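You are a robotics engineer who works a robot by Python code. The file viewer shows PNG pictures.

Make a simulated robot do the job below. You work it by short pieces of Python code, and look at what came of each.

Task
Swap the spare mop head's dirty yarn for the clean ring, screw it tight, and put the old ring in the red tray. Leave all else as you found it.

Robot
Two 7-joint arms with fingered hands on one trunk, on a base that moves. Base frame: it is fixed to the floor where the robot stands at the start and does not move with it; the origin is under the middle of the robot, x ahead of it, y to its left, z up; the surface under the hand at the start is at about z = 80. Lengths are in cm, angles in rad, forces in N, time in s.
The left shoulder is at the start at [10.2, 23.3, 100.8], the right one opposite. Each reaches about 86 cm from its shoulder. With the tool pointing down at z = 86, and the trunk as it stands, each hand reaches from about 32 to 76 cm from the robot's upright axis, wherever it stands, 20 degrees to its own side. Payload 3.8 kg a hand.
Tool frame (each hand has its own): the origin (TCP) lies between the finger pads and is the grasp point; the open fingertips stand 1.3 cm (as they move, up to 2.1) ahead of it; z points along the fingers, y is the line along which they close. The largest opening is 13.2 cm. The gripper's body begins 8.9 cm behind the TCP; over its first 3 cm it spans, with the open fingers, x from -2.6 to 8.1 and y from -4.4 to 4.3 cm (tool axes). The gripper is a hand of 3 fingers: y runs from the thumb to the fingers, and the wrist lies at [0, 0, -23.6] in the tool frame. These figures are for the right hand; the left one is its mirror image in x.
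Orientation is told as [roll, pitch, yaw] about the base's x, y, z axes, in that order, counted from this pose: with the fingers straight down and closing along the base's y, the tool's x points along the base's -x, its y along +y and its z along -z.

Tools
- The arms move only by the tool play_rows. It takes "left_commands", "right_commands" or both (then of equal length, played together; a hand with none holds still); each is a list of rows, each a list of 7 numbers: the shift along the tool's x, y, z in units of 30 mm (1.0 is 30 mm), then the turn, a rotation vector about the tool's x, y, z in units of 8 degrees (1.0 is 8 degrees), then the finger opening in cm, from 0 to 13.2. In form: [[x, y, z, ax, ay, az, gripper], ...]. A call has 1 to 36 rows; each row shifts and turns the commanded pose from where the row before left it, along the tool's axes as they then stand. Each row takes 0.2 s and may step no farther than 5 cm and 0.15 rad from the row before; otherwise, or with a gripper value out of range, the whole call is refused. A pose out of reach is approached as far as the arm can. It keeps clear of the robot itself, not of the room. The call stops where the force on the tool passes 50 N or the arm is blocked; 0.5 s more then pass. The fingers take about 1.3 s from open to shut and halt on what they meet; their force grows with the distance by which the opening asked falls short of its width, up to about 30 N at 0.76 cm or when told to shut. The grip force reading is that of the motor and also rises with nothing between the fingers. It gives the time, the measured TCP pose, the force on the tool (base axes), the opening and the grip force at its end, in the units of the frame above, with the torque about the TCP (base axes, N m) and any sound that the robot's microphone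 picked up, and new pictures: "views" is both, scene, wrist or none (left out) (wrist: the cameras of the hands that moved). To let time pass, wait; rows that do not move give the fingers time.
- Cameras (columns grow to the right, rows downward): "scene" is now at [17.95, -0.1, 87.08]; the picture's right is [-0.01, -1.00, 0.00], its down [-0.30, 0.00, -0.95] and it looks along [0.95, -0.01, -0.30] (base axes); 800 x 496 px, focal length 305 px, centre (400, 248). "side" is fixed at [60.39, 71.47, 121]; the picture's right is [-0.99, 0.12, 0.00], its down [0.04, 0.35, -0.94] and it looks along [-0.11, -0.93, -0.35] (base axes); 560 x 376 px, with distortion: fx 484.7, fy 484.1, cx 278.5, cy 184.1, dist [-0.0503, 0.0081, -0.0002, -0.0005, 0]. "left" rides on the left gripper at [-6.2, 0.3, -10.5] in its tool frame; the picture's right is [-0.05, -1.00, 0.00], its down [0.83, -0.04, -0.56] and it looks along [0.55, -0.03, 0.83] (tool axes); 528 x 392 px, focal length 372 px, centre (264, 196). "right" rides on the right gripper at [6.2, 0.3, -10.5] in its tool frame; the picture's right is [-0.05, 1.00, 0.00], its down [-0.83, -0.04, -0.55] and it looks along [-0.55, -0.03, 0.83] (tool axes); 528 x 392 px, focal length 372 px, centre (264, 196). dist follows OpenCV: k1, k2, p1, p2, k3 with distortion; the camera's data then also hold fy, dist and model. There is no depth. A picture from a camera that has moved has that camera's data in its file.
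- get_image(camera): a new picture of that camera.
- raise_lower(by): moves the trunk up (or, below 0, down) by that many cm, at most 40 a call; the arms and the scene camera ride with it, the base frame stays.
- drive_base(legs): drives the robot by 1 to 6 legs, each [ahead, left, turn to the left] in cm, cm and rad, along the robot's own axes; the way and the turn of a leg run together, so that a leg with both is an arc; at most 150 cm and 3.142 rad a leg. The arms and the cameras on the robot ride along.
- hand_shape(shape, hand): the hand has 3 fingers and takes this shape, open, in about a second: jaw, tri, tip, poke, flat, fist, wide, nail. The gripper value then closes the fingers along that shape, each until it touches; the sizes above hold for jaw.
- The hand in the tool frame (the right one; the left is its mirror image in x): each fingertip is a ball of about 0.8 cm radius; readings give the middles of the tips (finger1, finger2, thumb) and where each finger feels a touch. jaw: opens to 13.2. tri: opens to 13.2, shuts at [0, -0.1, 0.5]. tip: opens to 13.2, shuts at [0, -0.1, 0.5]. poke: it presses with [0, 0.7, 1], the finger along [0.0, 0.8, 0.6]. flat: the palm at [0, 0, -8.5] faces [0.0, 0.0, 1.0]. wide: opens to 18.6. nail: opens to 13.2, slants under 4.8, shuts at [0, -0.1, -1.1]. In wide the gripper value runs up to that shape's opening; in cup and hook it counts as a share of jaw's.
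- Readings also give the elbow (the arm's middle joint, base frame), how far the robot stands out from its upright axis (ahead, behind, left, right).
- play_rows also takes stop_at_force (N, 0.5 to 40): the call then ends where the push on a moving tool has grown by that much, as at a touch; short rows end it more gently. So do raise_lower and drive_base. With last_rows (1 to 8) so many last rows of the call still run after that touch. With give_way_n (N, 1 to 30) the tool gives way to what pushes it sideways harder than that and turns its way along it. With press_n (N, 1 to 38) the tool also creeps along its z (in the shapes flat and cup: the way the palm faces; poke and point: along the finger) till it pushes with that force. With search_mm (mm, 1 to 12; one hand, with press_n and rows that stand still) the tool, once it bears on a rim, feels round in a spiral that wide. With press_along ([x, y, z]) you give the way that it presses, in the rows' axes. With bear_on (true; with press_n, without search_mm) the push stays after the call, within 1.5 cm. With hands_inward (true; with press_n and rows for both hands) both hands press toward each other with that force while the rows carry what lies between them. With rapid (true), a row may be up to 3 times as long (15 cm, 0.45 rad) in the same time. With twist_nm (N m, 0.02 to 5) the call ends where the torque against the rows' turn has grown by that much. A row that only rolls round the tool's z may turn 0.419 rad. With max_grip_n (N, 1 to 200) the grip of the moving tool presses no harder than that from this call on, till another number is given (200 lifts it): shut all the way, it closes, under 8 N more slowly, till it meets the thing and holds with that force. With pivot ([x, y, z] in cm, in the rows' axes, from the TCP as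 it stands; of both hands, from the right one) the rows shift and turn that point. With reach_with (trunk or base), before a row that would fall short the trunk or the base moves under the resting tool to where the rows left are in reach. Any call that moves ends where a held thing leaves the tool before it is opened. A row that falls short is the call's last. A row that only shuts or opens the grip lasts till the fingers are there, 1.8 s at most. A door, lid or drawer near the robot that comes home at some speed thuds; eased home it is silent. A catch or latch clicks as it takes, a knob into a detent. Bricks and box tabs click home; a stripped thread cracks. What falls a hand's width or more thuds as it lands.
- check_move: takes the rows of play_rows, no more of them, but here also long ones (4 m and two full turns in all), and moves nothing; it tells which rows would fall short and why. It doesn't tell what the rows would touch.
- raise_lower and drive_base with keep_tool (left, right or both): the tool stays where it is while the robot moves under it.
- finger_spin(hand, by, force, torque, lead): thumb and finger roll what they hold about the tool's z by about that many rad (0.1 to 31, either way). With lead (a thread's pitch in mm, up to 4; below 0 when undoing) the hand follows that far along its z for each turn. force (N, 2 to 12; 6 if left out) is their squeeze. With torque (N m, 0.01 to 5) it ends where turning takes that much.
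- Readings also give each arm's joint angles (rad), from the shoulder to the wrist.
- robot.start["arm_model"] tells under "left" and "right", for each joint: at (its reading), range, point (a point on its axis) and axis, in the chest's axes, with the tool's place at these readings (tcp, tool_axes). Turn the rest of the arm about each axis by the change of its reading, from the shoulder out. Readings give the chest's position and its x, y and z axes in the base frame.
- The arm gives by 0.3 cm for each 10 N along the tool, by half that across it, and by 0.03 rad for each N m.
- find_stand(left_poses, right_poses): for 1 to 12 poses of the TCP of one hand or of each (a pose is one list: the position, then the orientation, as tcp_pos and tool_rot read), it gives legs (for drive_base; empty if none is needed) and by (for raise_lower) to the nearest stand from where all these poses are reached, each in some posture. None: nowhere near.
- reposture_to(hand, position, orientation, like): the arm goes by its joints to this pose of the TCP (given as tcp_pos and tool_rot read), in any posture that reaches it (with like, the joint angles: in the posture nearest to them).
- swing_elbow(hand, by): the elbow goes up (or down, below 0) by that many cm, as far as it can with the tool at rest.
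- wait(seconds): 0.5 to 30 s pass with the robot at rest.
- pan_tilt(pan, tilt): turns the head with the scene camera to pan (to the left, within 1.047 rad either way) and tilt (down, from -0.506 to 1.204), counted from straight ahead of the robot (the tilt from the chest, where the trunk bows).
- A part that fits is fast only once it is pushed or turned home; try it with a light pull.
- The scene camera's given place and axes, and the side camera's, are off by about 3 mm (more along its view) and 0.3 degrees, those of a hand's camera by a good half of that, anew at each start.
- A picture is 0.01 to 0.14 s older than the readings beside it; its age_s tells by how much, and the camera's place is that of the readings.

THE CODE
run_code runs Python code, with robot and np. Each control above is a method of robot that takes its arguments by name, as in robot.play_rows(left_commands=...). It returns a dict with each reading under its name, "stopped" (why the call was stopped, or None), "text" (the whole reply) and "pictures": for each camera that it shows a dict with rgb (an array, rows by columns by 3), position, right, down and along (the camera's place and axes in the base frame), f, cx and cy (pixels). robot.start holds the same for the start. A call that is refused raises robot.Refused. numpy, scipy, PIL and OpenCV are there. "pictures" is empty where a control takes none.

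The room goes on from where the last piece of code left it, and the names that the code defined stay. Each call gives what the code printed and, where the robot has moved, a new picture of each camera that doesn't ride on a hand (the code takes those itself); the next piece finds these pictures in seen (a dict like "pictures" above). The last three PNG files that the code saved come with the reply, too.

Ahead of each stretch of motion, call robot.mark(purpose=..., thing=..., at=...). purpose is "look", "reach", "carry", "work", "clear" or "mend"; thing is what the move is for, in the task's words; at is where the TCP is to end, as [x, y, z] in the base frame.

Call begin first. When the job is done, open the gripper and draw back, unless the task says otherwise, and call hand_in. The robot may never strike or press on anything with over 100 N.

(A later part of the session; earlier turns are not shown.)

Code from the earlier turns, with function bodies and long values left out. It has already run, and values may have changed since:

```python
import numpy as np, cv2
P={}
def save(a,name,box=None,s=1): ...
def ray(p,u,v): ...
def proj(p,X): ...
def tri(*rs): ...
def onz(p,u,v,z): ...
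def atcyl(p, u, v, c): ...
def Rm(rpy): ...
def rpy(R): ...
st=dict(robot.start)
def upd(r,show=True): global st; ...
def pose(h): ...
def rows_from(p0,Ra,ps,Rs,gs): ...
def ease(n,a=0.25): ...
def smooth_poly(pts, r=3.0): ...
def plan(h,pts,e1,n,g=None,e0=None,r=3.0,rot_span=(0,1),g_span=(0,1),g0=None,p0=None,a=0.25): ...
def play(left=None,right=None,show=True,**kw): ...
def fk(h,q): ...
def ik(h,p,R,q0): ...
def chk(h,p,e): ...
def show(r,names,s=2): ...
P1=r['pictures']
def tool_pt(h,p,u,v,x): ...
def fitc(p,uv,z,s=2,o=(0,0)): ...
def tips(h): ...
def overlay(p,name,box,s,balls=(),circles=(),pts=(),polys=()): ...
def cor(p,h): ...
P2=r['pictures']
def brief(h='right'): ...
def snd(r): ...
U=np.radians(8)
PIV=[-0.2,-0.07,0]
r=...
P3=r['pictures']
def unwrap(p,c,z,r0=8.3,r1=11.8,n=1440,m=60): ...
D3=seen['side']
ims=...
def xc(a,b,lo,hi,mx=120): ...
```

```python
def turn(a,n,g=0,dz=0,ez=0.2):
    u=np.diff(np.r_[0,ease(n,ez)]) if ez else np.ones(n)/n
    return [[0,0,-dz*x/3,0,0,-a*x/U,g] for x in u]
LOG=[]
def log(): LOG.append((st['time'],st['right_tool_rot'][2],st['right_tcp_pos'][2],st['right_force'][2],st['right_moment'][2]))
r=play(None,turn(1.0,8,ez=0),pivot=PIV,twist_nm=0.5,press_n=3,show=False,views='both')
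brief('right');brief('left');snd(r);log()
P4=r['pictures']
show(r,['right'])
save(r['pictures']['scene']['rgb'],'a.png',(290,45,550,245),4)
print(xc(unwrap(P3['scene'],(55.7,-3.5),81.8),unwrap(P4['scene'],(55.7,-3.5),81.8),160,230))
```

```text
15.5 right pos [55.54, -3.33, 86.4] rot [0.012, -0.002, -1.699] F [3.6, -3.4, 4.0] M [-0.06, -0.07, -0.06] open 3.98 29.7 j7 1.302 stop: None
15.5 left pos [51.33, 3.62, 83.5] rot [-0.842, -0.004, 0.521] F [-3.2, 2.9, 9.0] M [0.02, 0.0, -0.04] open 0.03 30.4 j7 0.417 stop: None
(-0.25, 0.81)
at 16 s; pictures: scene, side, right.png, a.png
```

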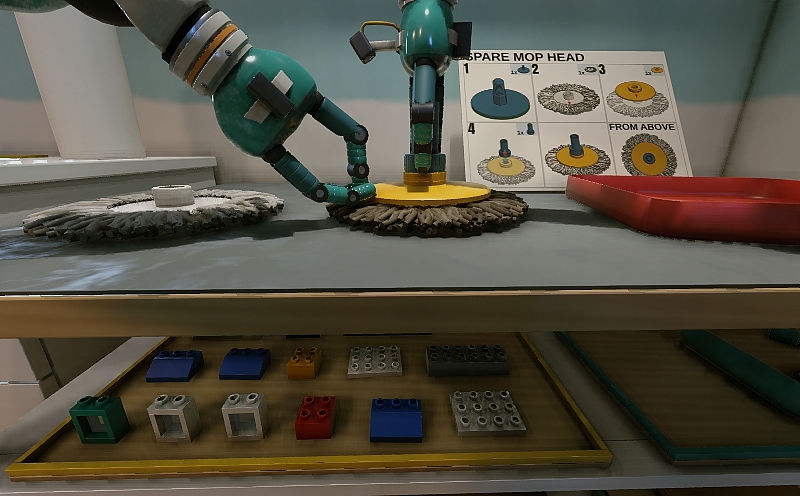

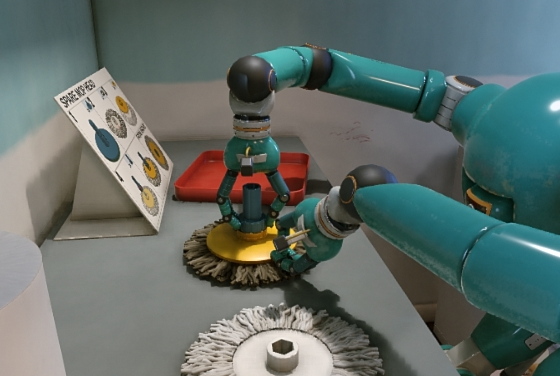

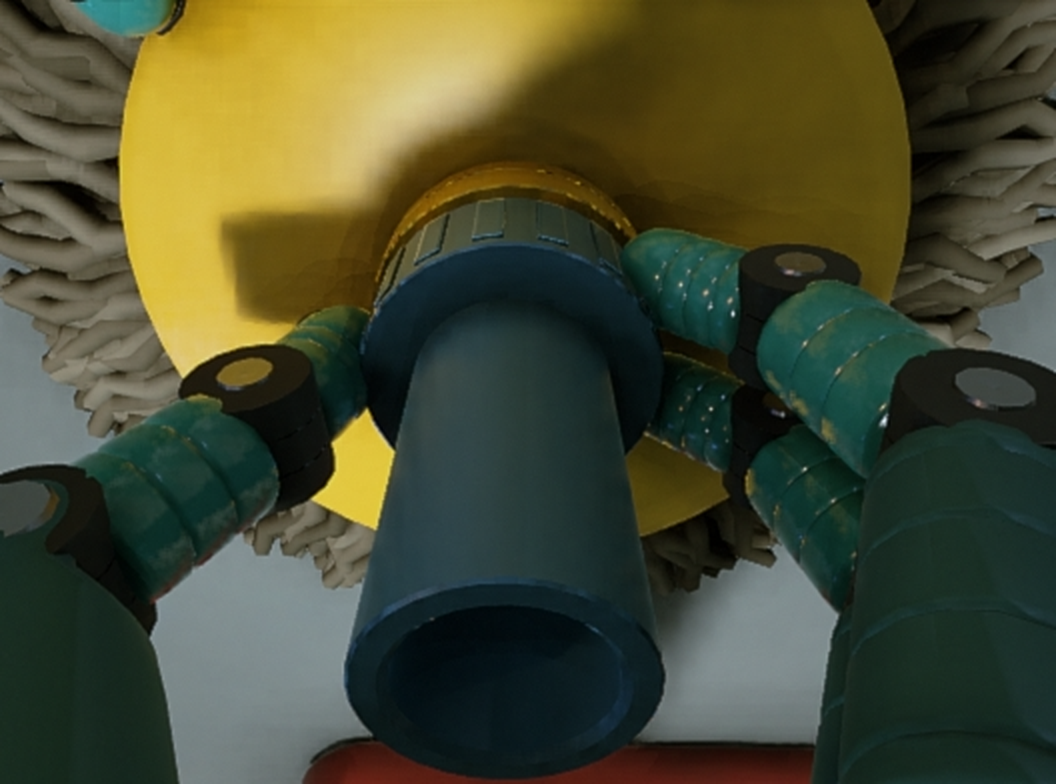

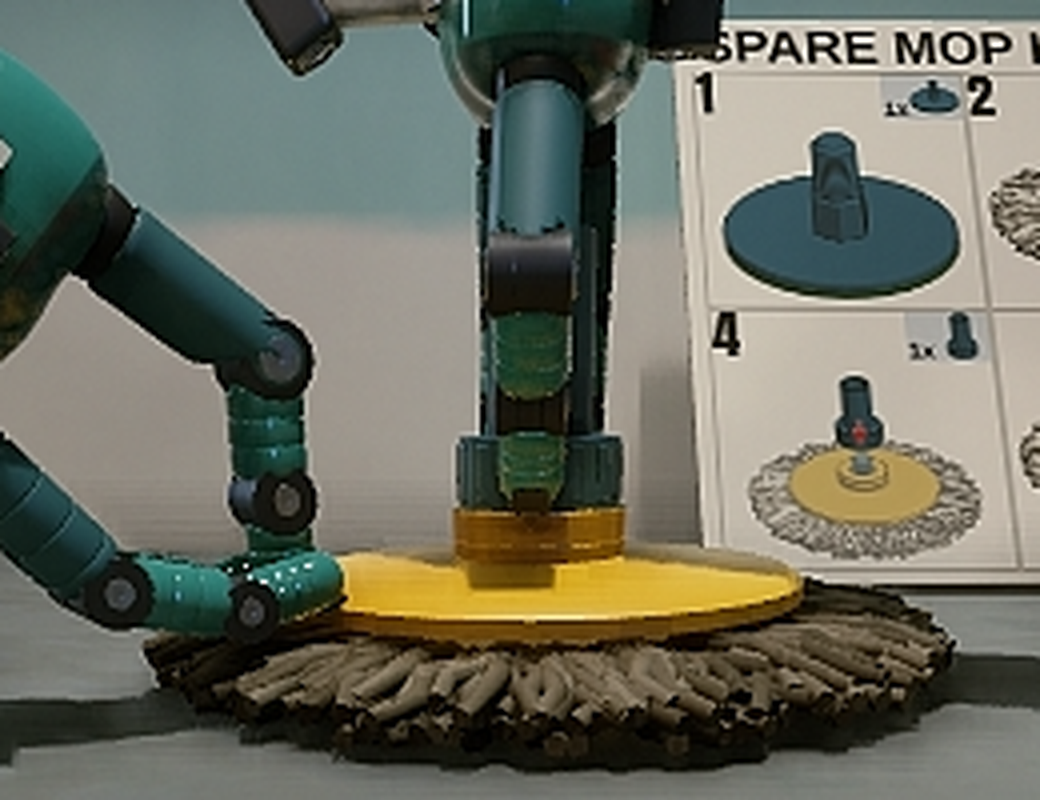

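```python
pL,RL=pose('left'); dn=RL.T@np.array([0,0,-1.])
r=play([[0]*7]*3,None,press_n=3.5,press_along=[float(x) for x in dn],bear_on=True,show=False)
brief('left');brief('right')
PIV=[-0.18,-0.03,0]
r=play(None,turn(4.0,28,ez=0),pivot=PIV,twist_nm=0.4,press_n=2,show=False,views='both')
brief('right');brief('left');snd(r);log()
print(r['text'])
P5=r['pictures']
show(r,['right'])
save(r['pictures']['scene']['rgb'],'a.png',(290,45,550,245),4)
print(xc(unwrap(P4['scene'],(55.7,-3.5),81.8),unwrap(P5['scene'],(55.7,-3.5),81.8),160,230))
```

```text
16.5 left pos [51.35, 3.61, 83.54] rot [-0.837, -0.002, 0.521] F [-2.5, 1.6, 3.6] M [0.06, 0.05, 0.0] open 0.03 29.9 j7 0.415 stop: None
16.5 right pos [55.56, -3.36, 86.36] rot [0.012, -0.003, -1.701] F [3.4, -3.8, 3.9] M [-0.04, -0.04, -0.05] open 3.98 29.9 j7 1.3 stop: None
22.5 right pos [55.36, -3.53, 86.49] rot [-0.004, 0.004, 2.305] F [1.6, -2.4, 3.3] M [-0.02, 0.04, -0.03] open 3.93 30.0 j7 -2.684 stop: None
22.5 left pos [51.31, 3.51, 83.47] rot [-0.837, -0.002, 0.523] F [0.0, 1.2, 3.6] M [0.06, 0.0, -0.02] open 0.03 29.7 j7 0.417 stop: None
time: 22.5
left_tcp_pos: [51.31, 3.51, 83.47]
left_tool_rot: [-0.837, -0.002, 0.523]
left_force: [0.0, 1.2, 3.6]
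left_still pressing with: 3.5
left_moment: [0.06, 0.0, -0.02]
left_opening: 0.03
left_grasp_force: 29.7
left_shape: jaw
left_fingertips: [[-1.2, -0.08, 0.3], [1.16, -0.04, 0.2], [0.02, 0.14, 0.02]]
left_touch: [[-1.21, 2.18, -0.22], [1.06, 2.19, -0.29], -]
left_joint angles: [1.763, 1.316, -1.147, 2.222, -1.89, 0.735, 0.417]
left_elbow: [32.46, 46.84, 100.49]
right_tcp_pos: [55.36, -3.53, 86.49]
right_tool_rot: [-0.004, 0.004, 2.305]
right_force: [1.6, -2.4, 3.3]
right_moment: [-0.02, 0.04, -0.03]
right_opening: 3.93
right_grasp_force: 30.0
right_shape: jaw
right_fingertips: [[1.21, 2.52, 0.52], [-1.17, 2.71, 0.46], [-0.02, -2.91, 0.3]]
right_touch: [[0.93, 2.13, 0.48], [-0.89, 2.14, 0.51], [-0.02, -2.34, 0.27]]
right_joint angles: [2.11, 0.749, -1.115, 1.461, 1.613, -1.784, -2.684]
right_elbow: [41.84, -29.6, 103.81]
right joints allow a turn about the tool's z of: [5.585, -0.175]
trunk travel left (down, up): [-30.0, 18.2]
robot x, y, heading: [-0.06, 0.3, -0.002]
stands out: [61.7, 28.9, 53.4, 36.4]
chest position: [5.31, -0.07, 100.32]
chest axes: [[0.8449, 0.0, -0.535], [0.0, 1.0, 0.0001], [0.535, -0.0001, 0.8449]]
head pan, tilt: [-0.01, 0.309]
(-0.75, 0.75)
at 23 s; pictures: scene, side, right.png, a.png
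```

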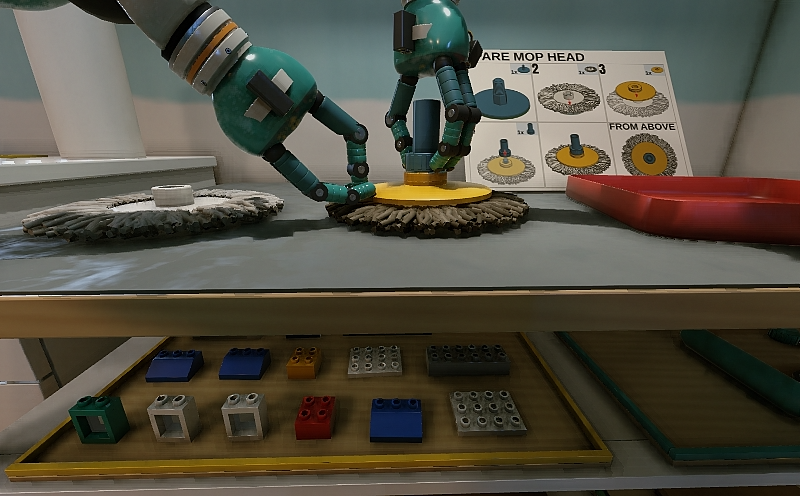

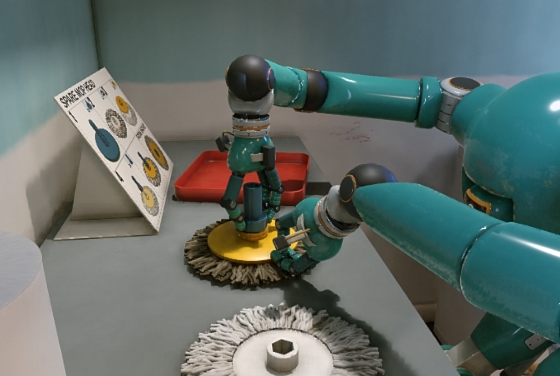

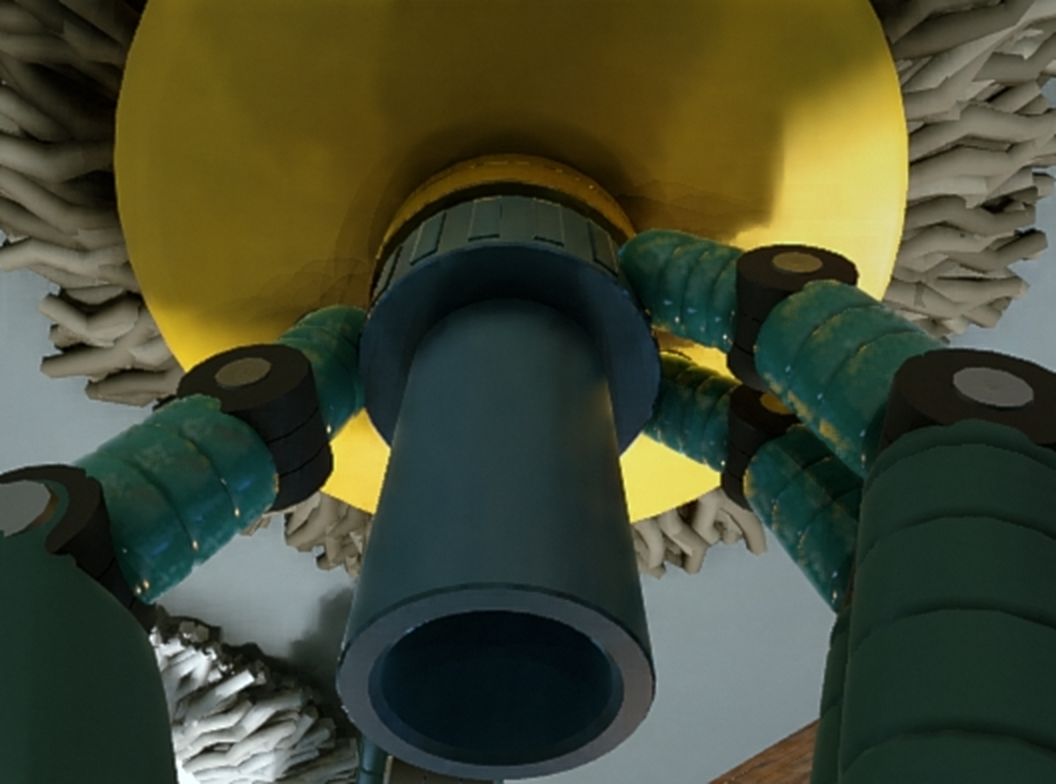

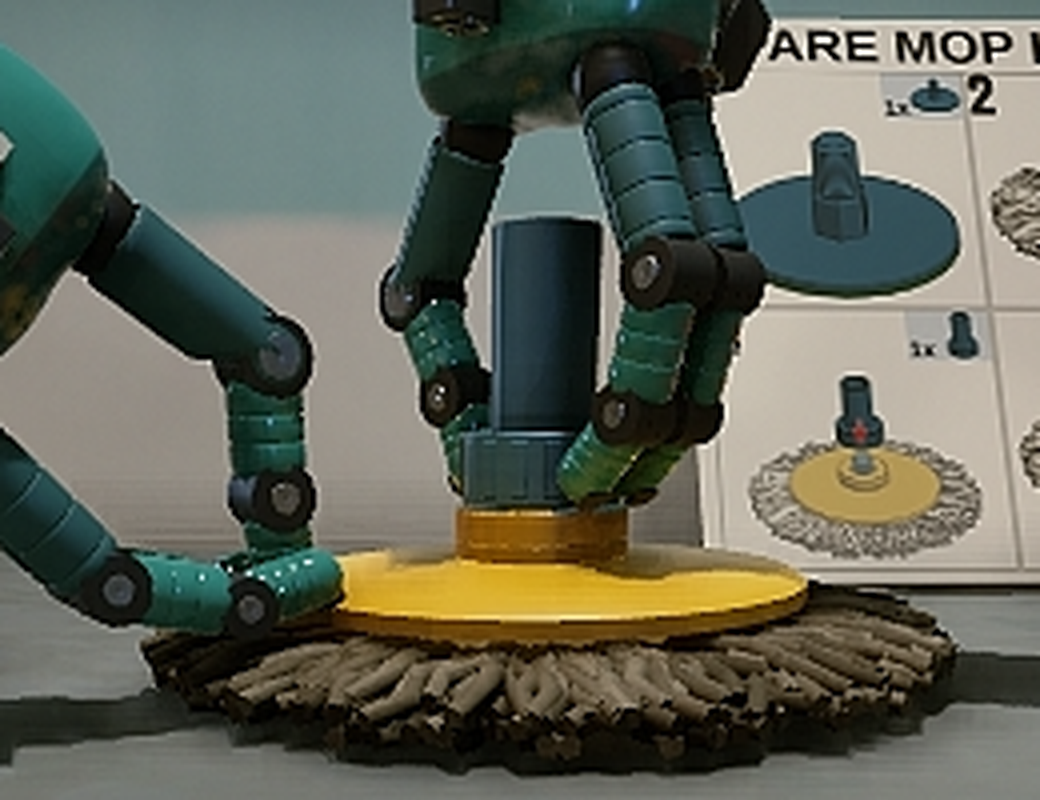

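```python
TOTAL=5.3
def rewind(a,o=5.2,n=16,shift=(0,0,0),close=True):
    rows=[[0,0,0,0,0,0,o]]
    if np.any(shift): rows.append([*(np.array(shift)/3),0,0,0,o])
    rows+=turn(a,n,g=o,ez=0.15)
    if close: rows.append([0,0,0,0,0,0,0])
    return rows
rows=rewind(-5.3,shift=(-0.13,-0.02,-0.2))
print(max(abs(x[5])*U for x in rows))
r=play(None,rows,show=False,views='both')
brief('right');brief('left');snd(r);log()
print(st['right_fingertips'],st.get('right_touch'))
P6=r['pictures']
show(r,['right'])
save(r['pictures']['scene']['rgb'],'a.png',(290,45,550,245),4)
```

```text
0.3801077825097435
28.4 right pos [55.29, -3.46, 86.55] rot [0.0, 0.007, -2.991] F [0.2, -0.3, 0.2] M [-0.05, -0.05, -0.01] open 3.95 30.4 j7 2.613 stop: None
28.4 left pos [51.39, 3.47, 83.5] rot [-0.837, -0.002, 0.523] F [-0.7, 0.2, 2.7] M [0.1, 0.07, 0.03] open 0.03 30.1 j7 0.415 stop: None
[[1.2, 2.79, 0.42], [-1.27, 2.81, 0.46], [0.07, -2.74, 0.32]] [[0.82, 2.38, 0.55], [-0.86, 2.33, 0.51], [0.03, -2.11, 0.37]]
at 28 s; pictures: scene, side, right.png, a.png
```

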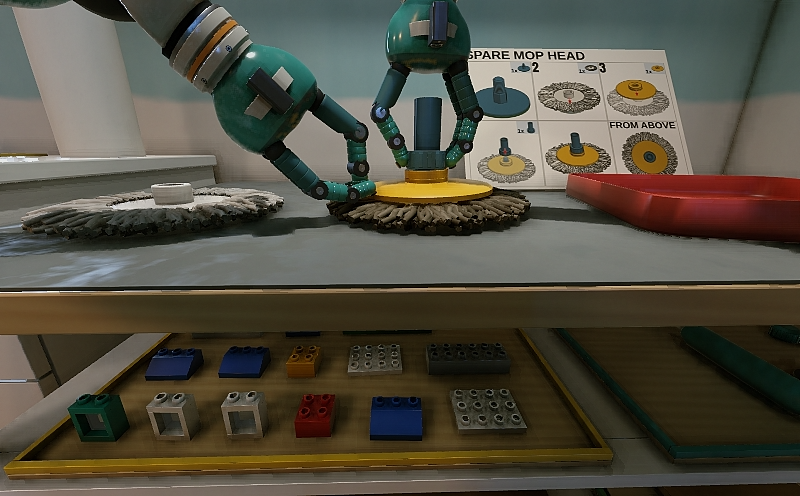

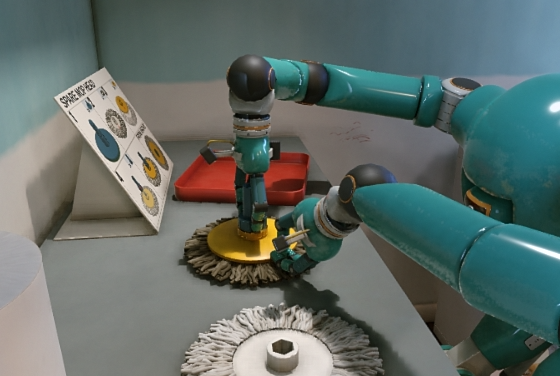

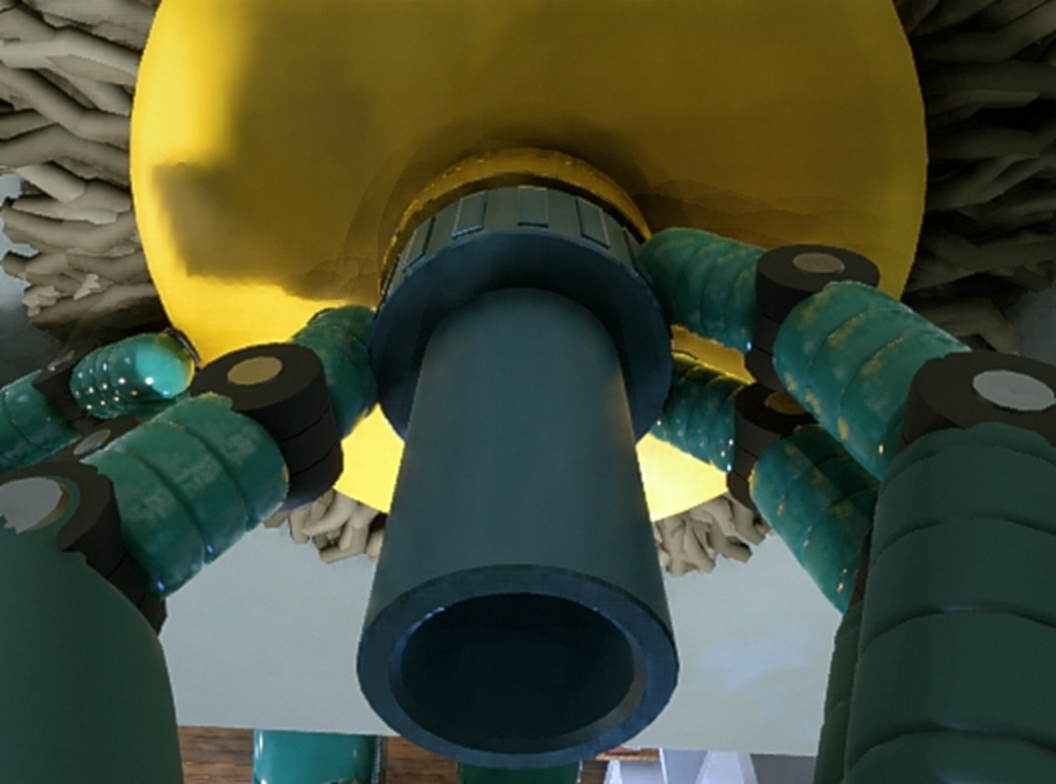

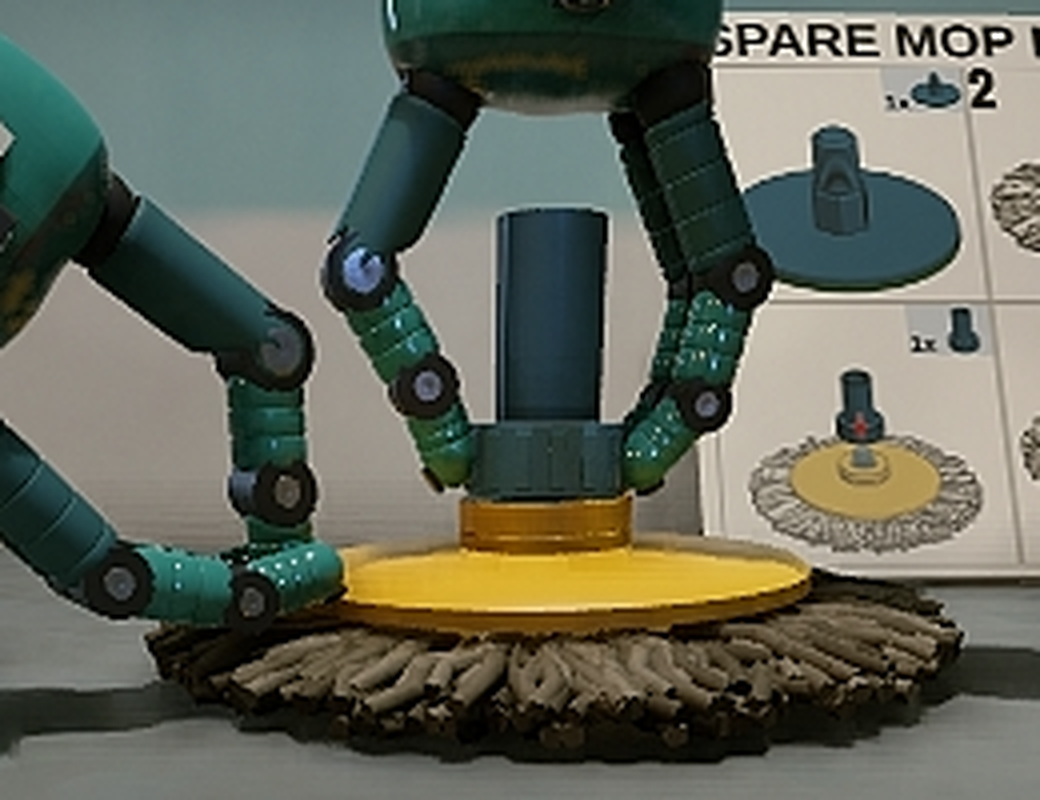

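```python
def ctr(h='right'):
    T=np.array(st[h+'_fingertips'])[:,:2]
    A=np.c_[2*T,np.ones(3)]; c=np.linalg.solve(A,(T**2).sum(1)); return c[:2],np.sqrt(c[2]+c[0]**2+c[1]**2)
print(ctr())
pL,RL=pose('left'); dn=RL.T@np.array([0,0,-1.])
r=play([[0]*7]*2,None,press_n=2,press_along=[float(x) for x in dn],bear_on=True,show=False)
PIV=[-0.02,0.13,0]
r=play(None,turn(5.3,36,ez=0),pivot=PIV,twist_nm=0.4,press_n=1.5,show=False,views='both'); TOTAL+=5.3
brief('right');brief('left');snd(r);log()
P7=r['pictures']
save(r['pictures']['scene']['rgb'],'a.png',(290,45,550,245),4)
r=play(None,[[0,0,-0.1/3,0,0,0,0]]*4,stop_at_force=3,show=False,views='both')
brief('right');brief('left');snd(r);log()
P8=r['pictures']
show(r,['left' if 'left' in P8 else 'right'])
save(r['pictures']['scene']['rgb'],'b.png',(290,45,550,245),4)
```

```text
(array([-0.056,  0.166]), np.float64(2.9090096732890096))
36.6 right pos [55.43, -3.43, 86.74] rot [-0.004, 0.004, 2.307] F [-0.4, 1.3, 2.7] M [-0.06, 0.11, -0.04] open 3.95 29.5 j7 -2.684 stop: None
36.6 left pos [51.35, 3.55, 83.56] rot [-0.836, -0.003, 0.522] F [0.4, 0.3, 2.2] M [0.02, 0.05, 0.03] open 0.03 30.2 j7 0.414 stop: None
38.2 right pos [55.48, -3.68, 86.85] rot [0.002, 0.005, 2.305] F [1.1, -0.4, -0.9] M [-0.01, 0.04, -0.02] open 3.93 30.1 j7 -2.688 stop: stopped in row 4 (right hand): the force on the tool changed by as much as was asked; the commanded pose now lies on the row's line, as far along as the tool got
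38.2 left pos [51.48, 3.61, 83.52] rot [-0.836, -0.003, 0.522] F [0.2, -0.4, 1.6] M [0.02, 0.0, 0.0] open 0.03 29.9 j7 0.414 stop: stopped in row 4 (right hand): the force on the tool changed by as much as was asked; the commanded pose now lies on the row's line, as far along as the tool got
at 38 s; pictures: scene, side, a.png, right.png, b.png
```

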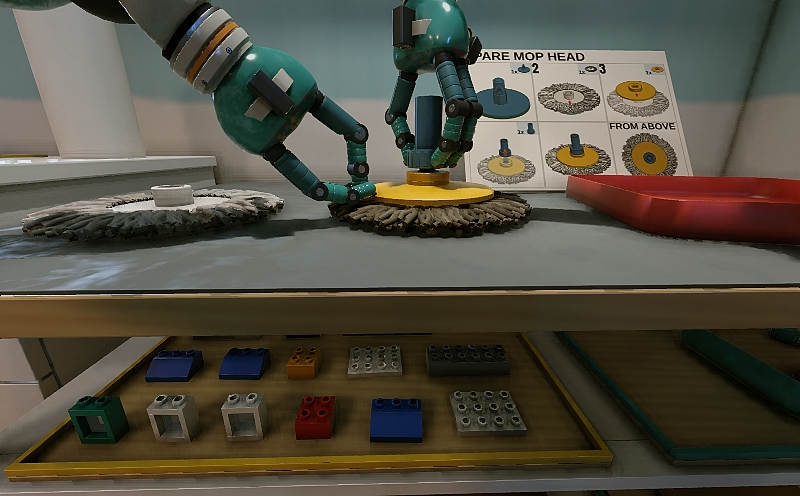

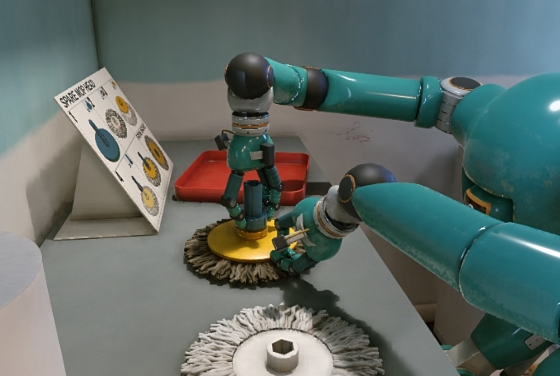

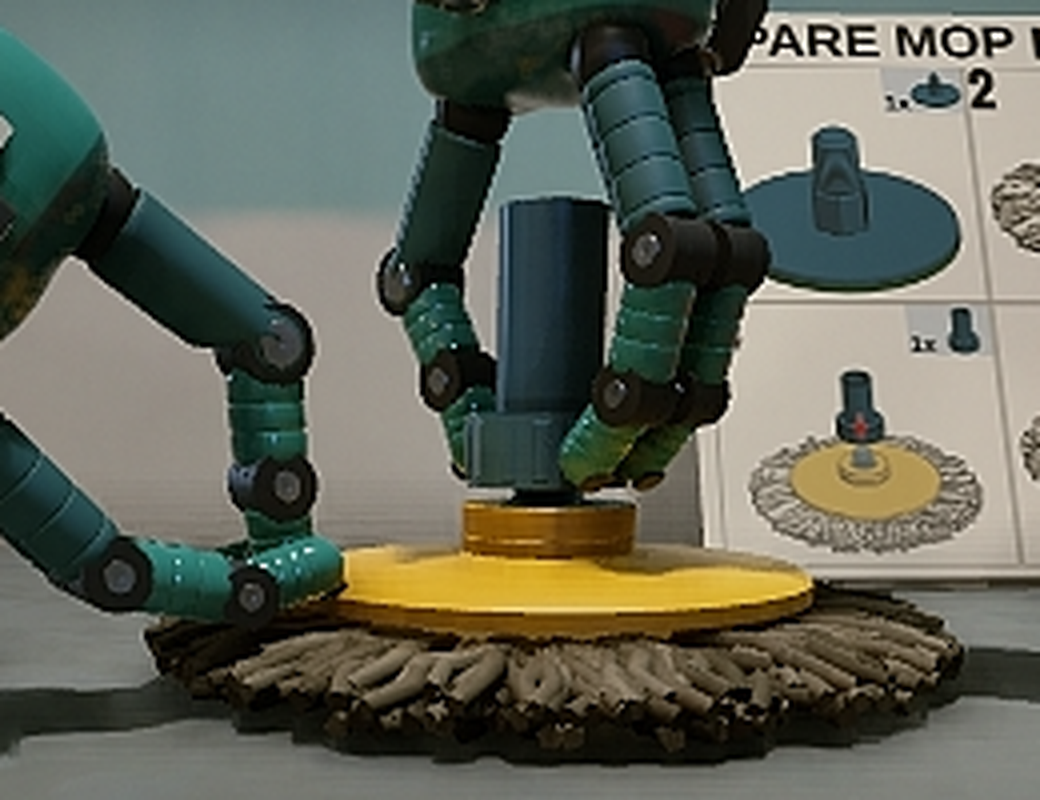

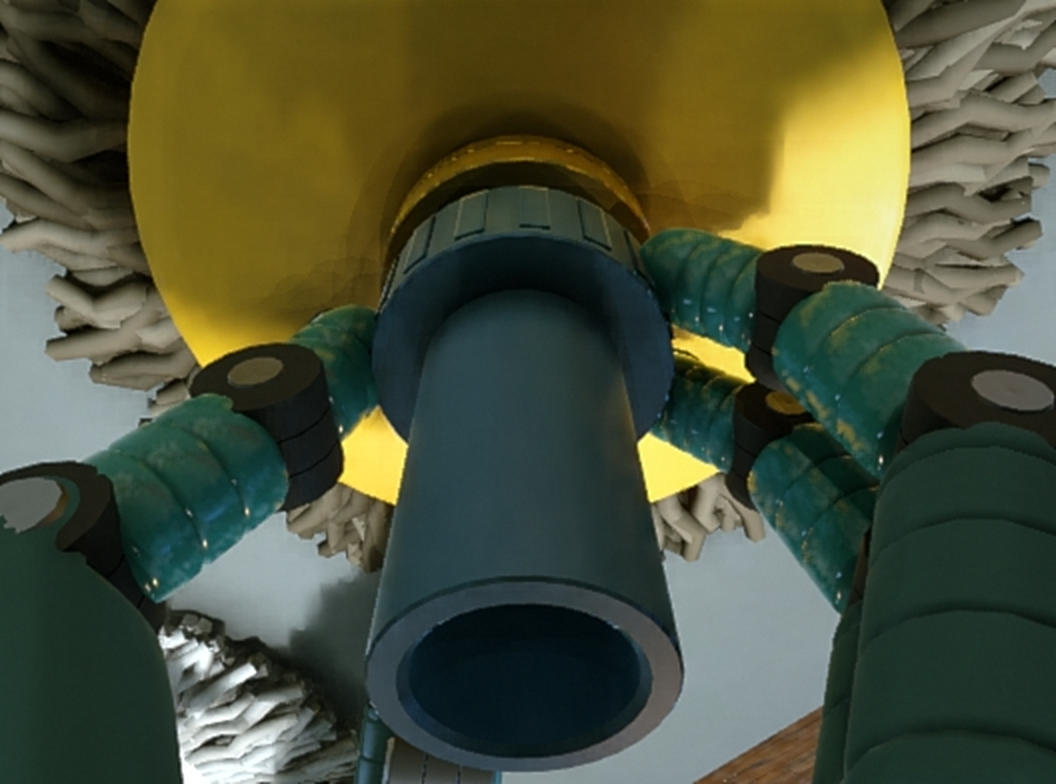

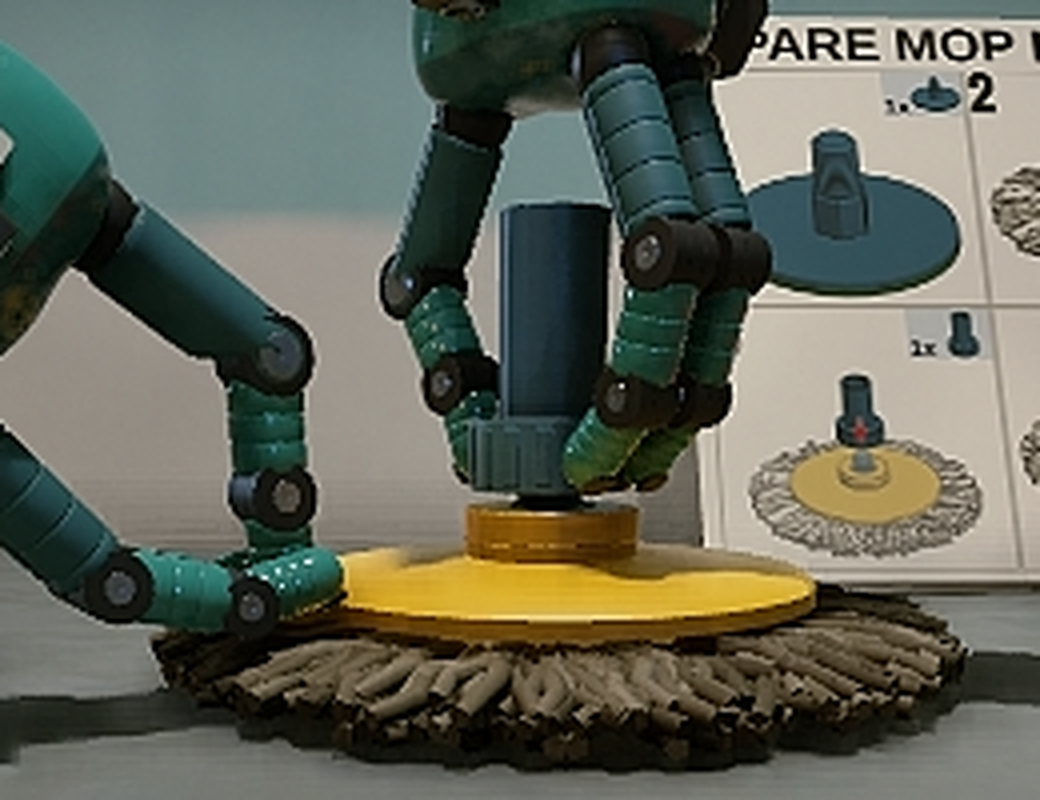

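```python
r=play(None,[[0,0,-0.1/3,0,0,0,0]]*3+[[0]*7]*3,stop_at_force=2.5,show=False,views='both')
brief('right');brief('left');snd(r);log(); print(r.get('right_mean force'))
P9=r['pictures']
save(r['pictures']['scene']['rgb'],'b.png',(290,45,550,245),4)
```

```text
39.5 right pos [55.41, -3.56, 86.93] rot [0.002, 0.005, 2.305] F [0.9, -0.4, -1.0] M [-0.05, 0.01, -0.01] open 3.93 30.1 j7 -2.686 stop: stopped in row 4 (right hand): the force on the tool changed by as much as was asked; the commanded pose now lies on the row's line, as far along as the tool got
39.5 left pos [51.46, 3.57, 83.51] rot [-0.836, -0.003, 0.522] F [-0.2, 0.5, 0.8] M [0.02, 0.03, 0.0] open 0.03 29.8 j7 0.415 stop: stopped in row 4 (right hand): the force on the tool changed by as much as was asked; the commanded pose now lies on the row's line, as far along as the tool got
None
at 39 s; pictures: scene, side, b.png
```

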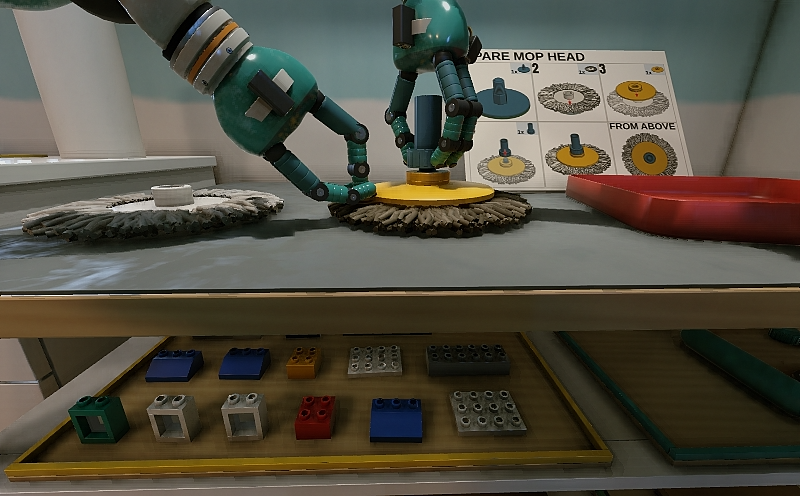

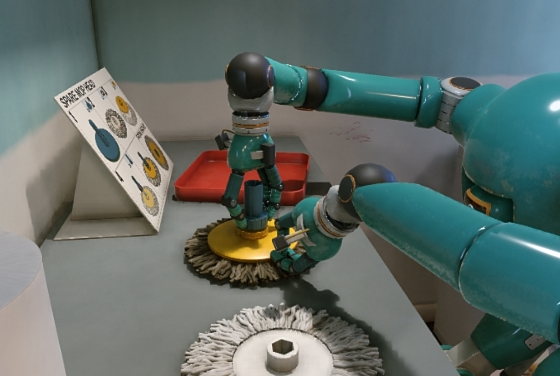

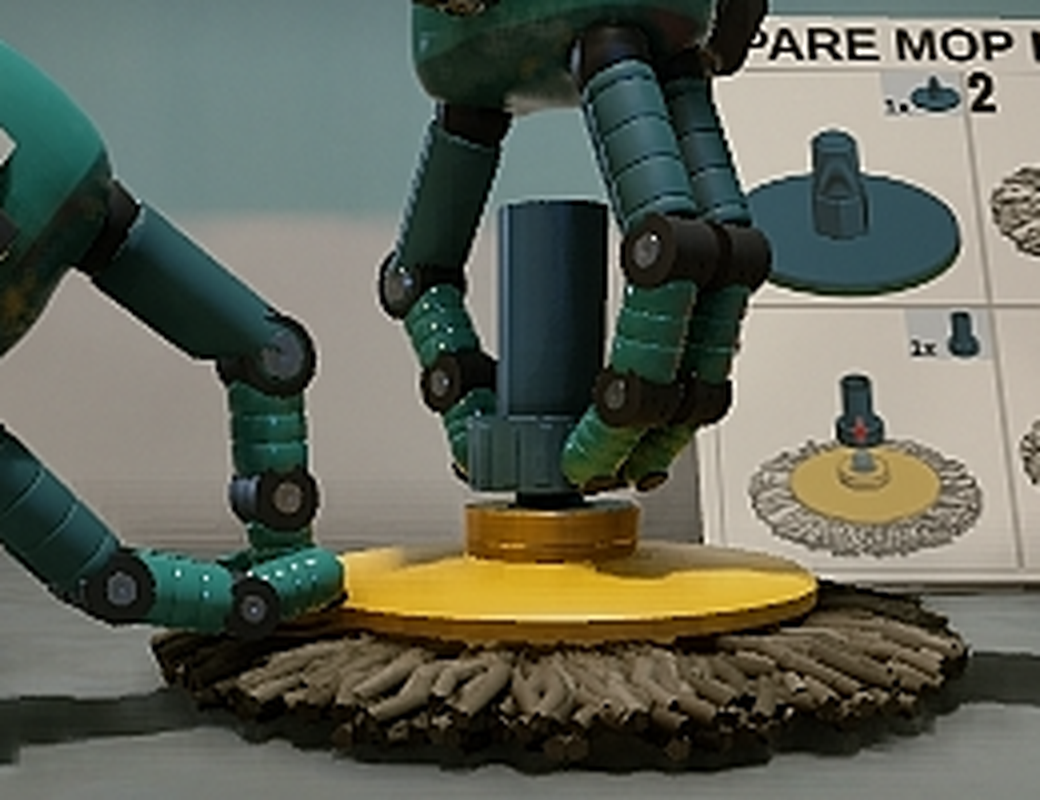

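```python
rows=rewind(-5.3,shift=(-0.03,0.12,0.0)); rows[0][2]=0.08/3
r=play(None,rows,show=False)
brief('right');brief('left');print(ctr())
c,_=ctr(); PIV=[float(c[0])*0.6,float(c[1])*0.8,0]
r=play(None,turn(5.3,36,ez=0),pivot=PIV,twist_nm=0.4,press_n=1.0,show=False,views='both'); TOTAL+=5.3
brief('right');brief('left');snd(r);log()
P10=r['pictures']
save(r['pictures']['scene']['rgb'],'a.png',(290,45,550,245),4)
print(r['text'])
```

```text
45.4 right pos [55.17, -3.59, 86.83] rot [0.007, -0.001, -2.994] F [0.9, -0.8, 0.3] M [-0.09, -0.02, 0.05] open 3.95 29.6 j7 2.608 stop: None
45.4 left pos [51.53, 3.62, 83.5] rot [-0.836, -0.001, 0.522] F [-1.1, 0.4, 2.4] M [0.02, 0.03, -0.02] open 0.03 30.2 j7 0.412 stop: None
(array([0.178, 0.274]), np.float64(2.920361028949075))
53.0 right pos [55.52, -3.41, 87.01] rot [0.006, 0.003, 2.309] F [-0.1, 1.2, 1.1] M [-0.04, 0.03, -0.05] open 3.94 30.1 j7 -2.693 stop: None
53.0 left pos [51.51, 3.6, 83.51] rot [-0.836, -0.003, 0.522] F [-0.3, -0.9, 2.8] M [0.03, 0.05, -0.01] open 0.03 29.9 j7 0.414 stop: None
time: 53.0
left_tcp_pos: [51.51, 3.6, 83.51]
left_tool_rot: [-0.836, -0.003, 0.522]
left_force: [-0.3, -0.9, 2.8]
left_still pressing with: 2
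left_moment: [0.03, 0.05, -0.01]
left_opening: 0.03
left_grasp_force: 29.9
left_shape: jaw
left_fingertips: [[-1.2, -0.08, 0.3], [1.16, -0.04, 0.2], [0.02, 0.14, 0.02]]
left_touch: [[-1.19, 2.2, -0.34], [1.2, 2.21, -0.33], -]
left_joint angles: [1.752, 1.309, -1.15, 2.215, -1.895, 0.731, 0.414]
left_elbow: [32.43, 46.68, 100.7]
right_tcp_pos: [55.52, -3.41, 87.01]
right_tool_rot: [0.006, 0.003, 2.309]
right_force: [-0.1, 1.2, 1.1]
right_moment: [-0.04, 0.03, -0.05]
right_opening: 3.94
right_grasp_force: 30.1
right_shape: jaw
right_fingertips: [[1.25, 2.99, 0.52], [-1.27, 2.81, 0.46], [-0.02, -2.64, 0.44]]
right_touch: [[0.89, 2.61, 0.5], [-0.94, 2.44, 0.5], [0.01, -1.97, 0.46]]
right_joint angles: [2.068, 0.716, -1.035, 1.445, 1.562, -1.848, -2.693]
right_elbow: [42.07, -28.84, 102.69]
right joints allow a turn about the tool's z of: [5.585, -0.175]
trunk travel left (down, up): [-30.2, 17.9]
robot x, y, heading: [-0.06, 0.3, -0.002]
stands out: [61.8, 28.8, 53.3, 36.0]
chest position: [5.38, 0.04, 100.75]
chest axes: [[0.8467, 0.0, -0.5321], [-0.0001, 1.0, -0.0001], [0.5321, 0.0001, 0.8467]]
head pan, tilt: [-0.01, 0.309]
at 53 s; pictures: scene, side, a.png
```

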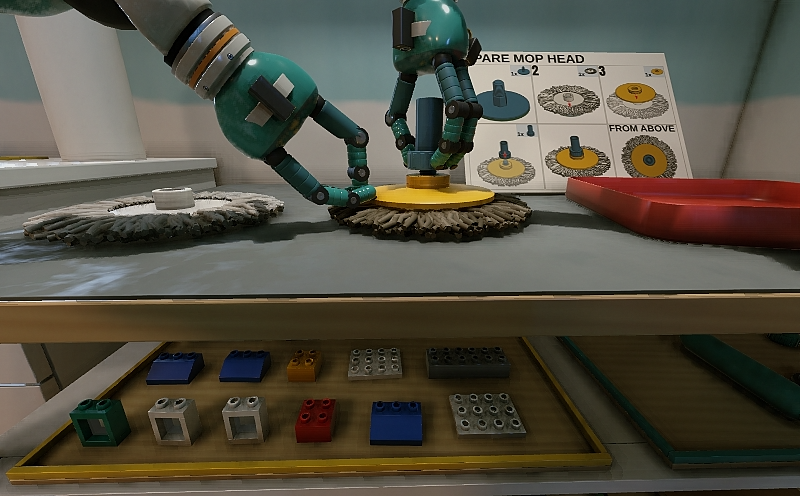

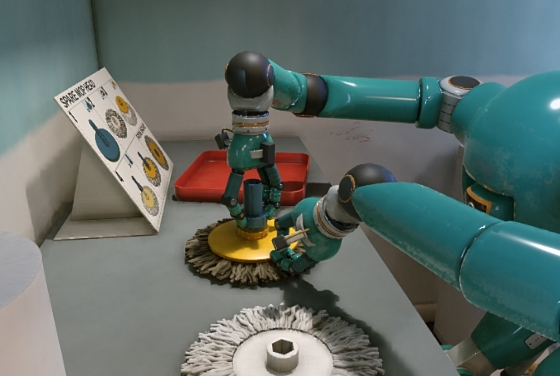

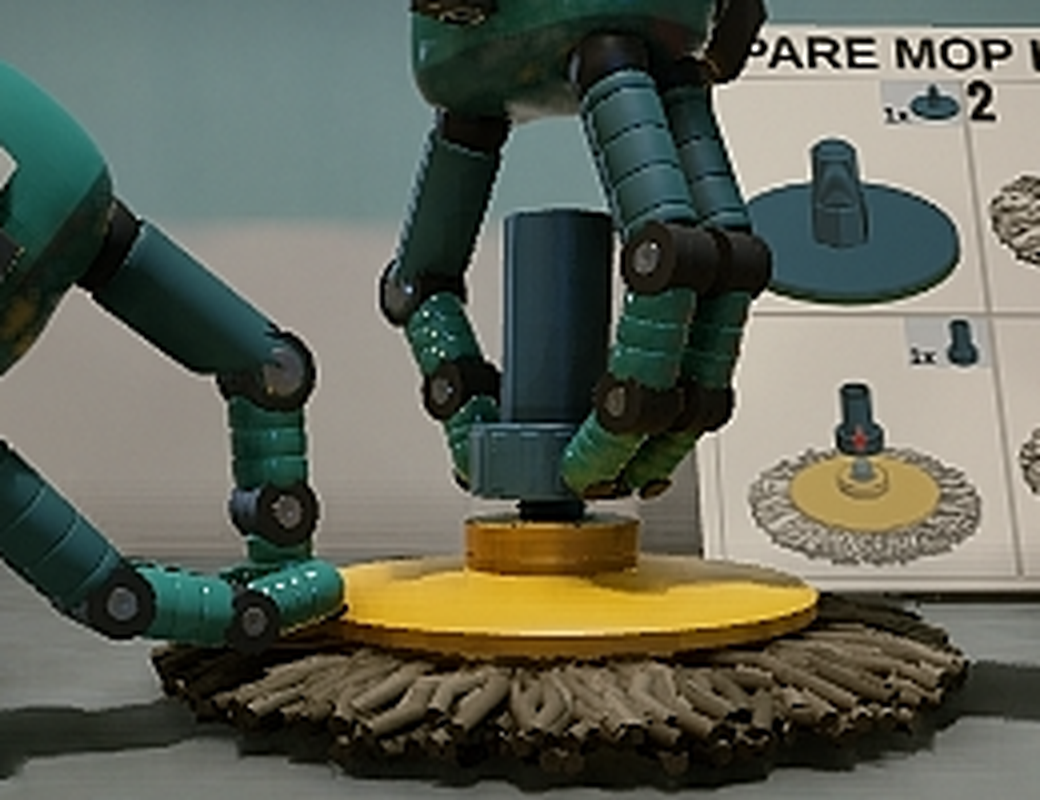

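```python
pR,RR=pose('right'); c,_=ctr(); POST0=pR+RR@np.r_[c,0]; print(POST0)
robot.mark(purpose='carry',thing="mop head's screw socket",at=[38.8,-15,81.7])
r=play(None,[[0,0,-0.15/3,0,0,0,0]]*3+[[0,0,-0.35/3,0,0,0,0]]*5,stop_at_force=3.6,show=False,views='both')
brief('right');brief('left');snd(r);log()
P11=r['pictures']
save(r['pictures']['scene']['rgb'],'b.png',(290,45,550,245),4)
show(r,['right'])
```

```text
[55.437 -3.726 87.012]
54.2 right pos [55.47, -3.63, 87.27] rot [0.003, 0.006, 2.305] F [0.8, -1.2, 0.7] M [-0.07, -0.01, 0.0] open 3.94 30.0 j7 -2.691 stop: stopped in row 4 (right hand): the force on the tool changed by as much as was asked; the commanded pose now lies on the row's line, as far along as the tool got
54.2 left pos [51.52, 3.6, 83.49] rot [-0.836, -0.001, 0.522] F [-0.1, 0.3, 2.3] M [0.01, 0.02, -0.02] open 0.03 29.8 j7 0.414 stop: stopped in row 4 (right hand): the force on the tool changed by as much as was asked; the commanded pose now lies on the row's line, as far along as the tool got
at 54 s; pictures: scene, side, b.png, right.png
```

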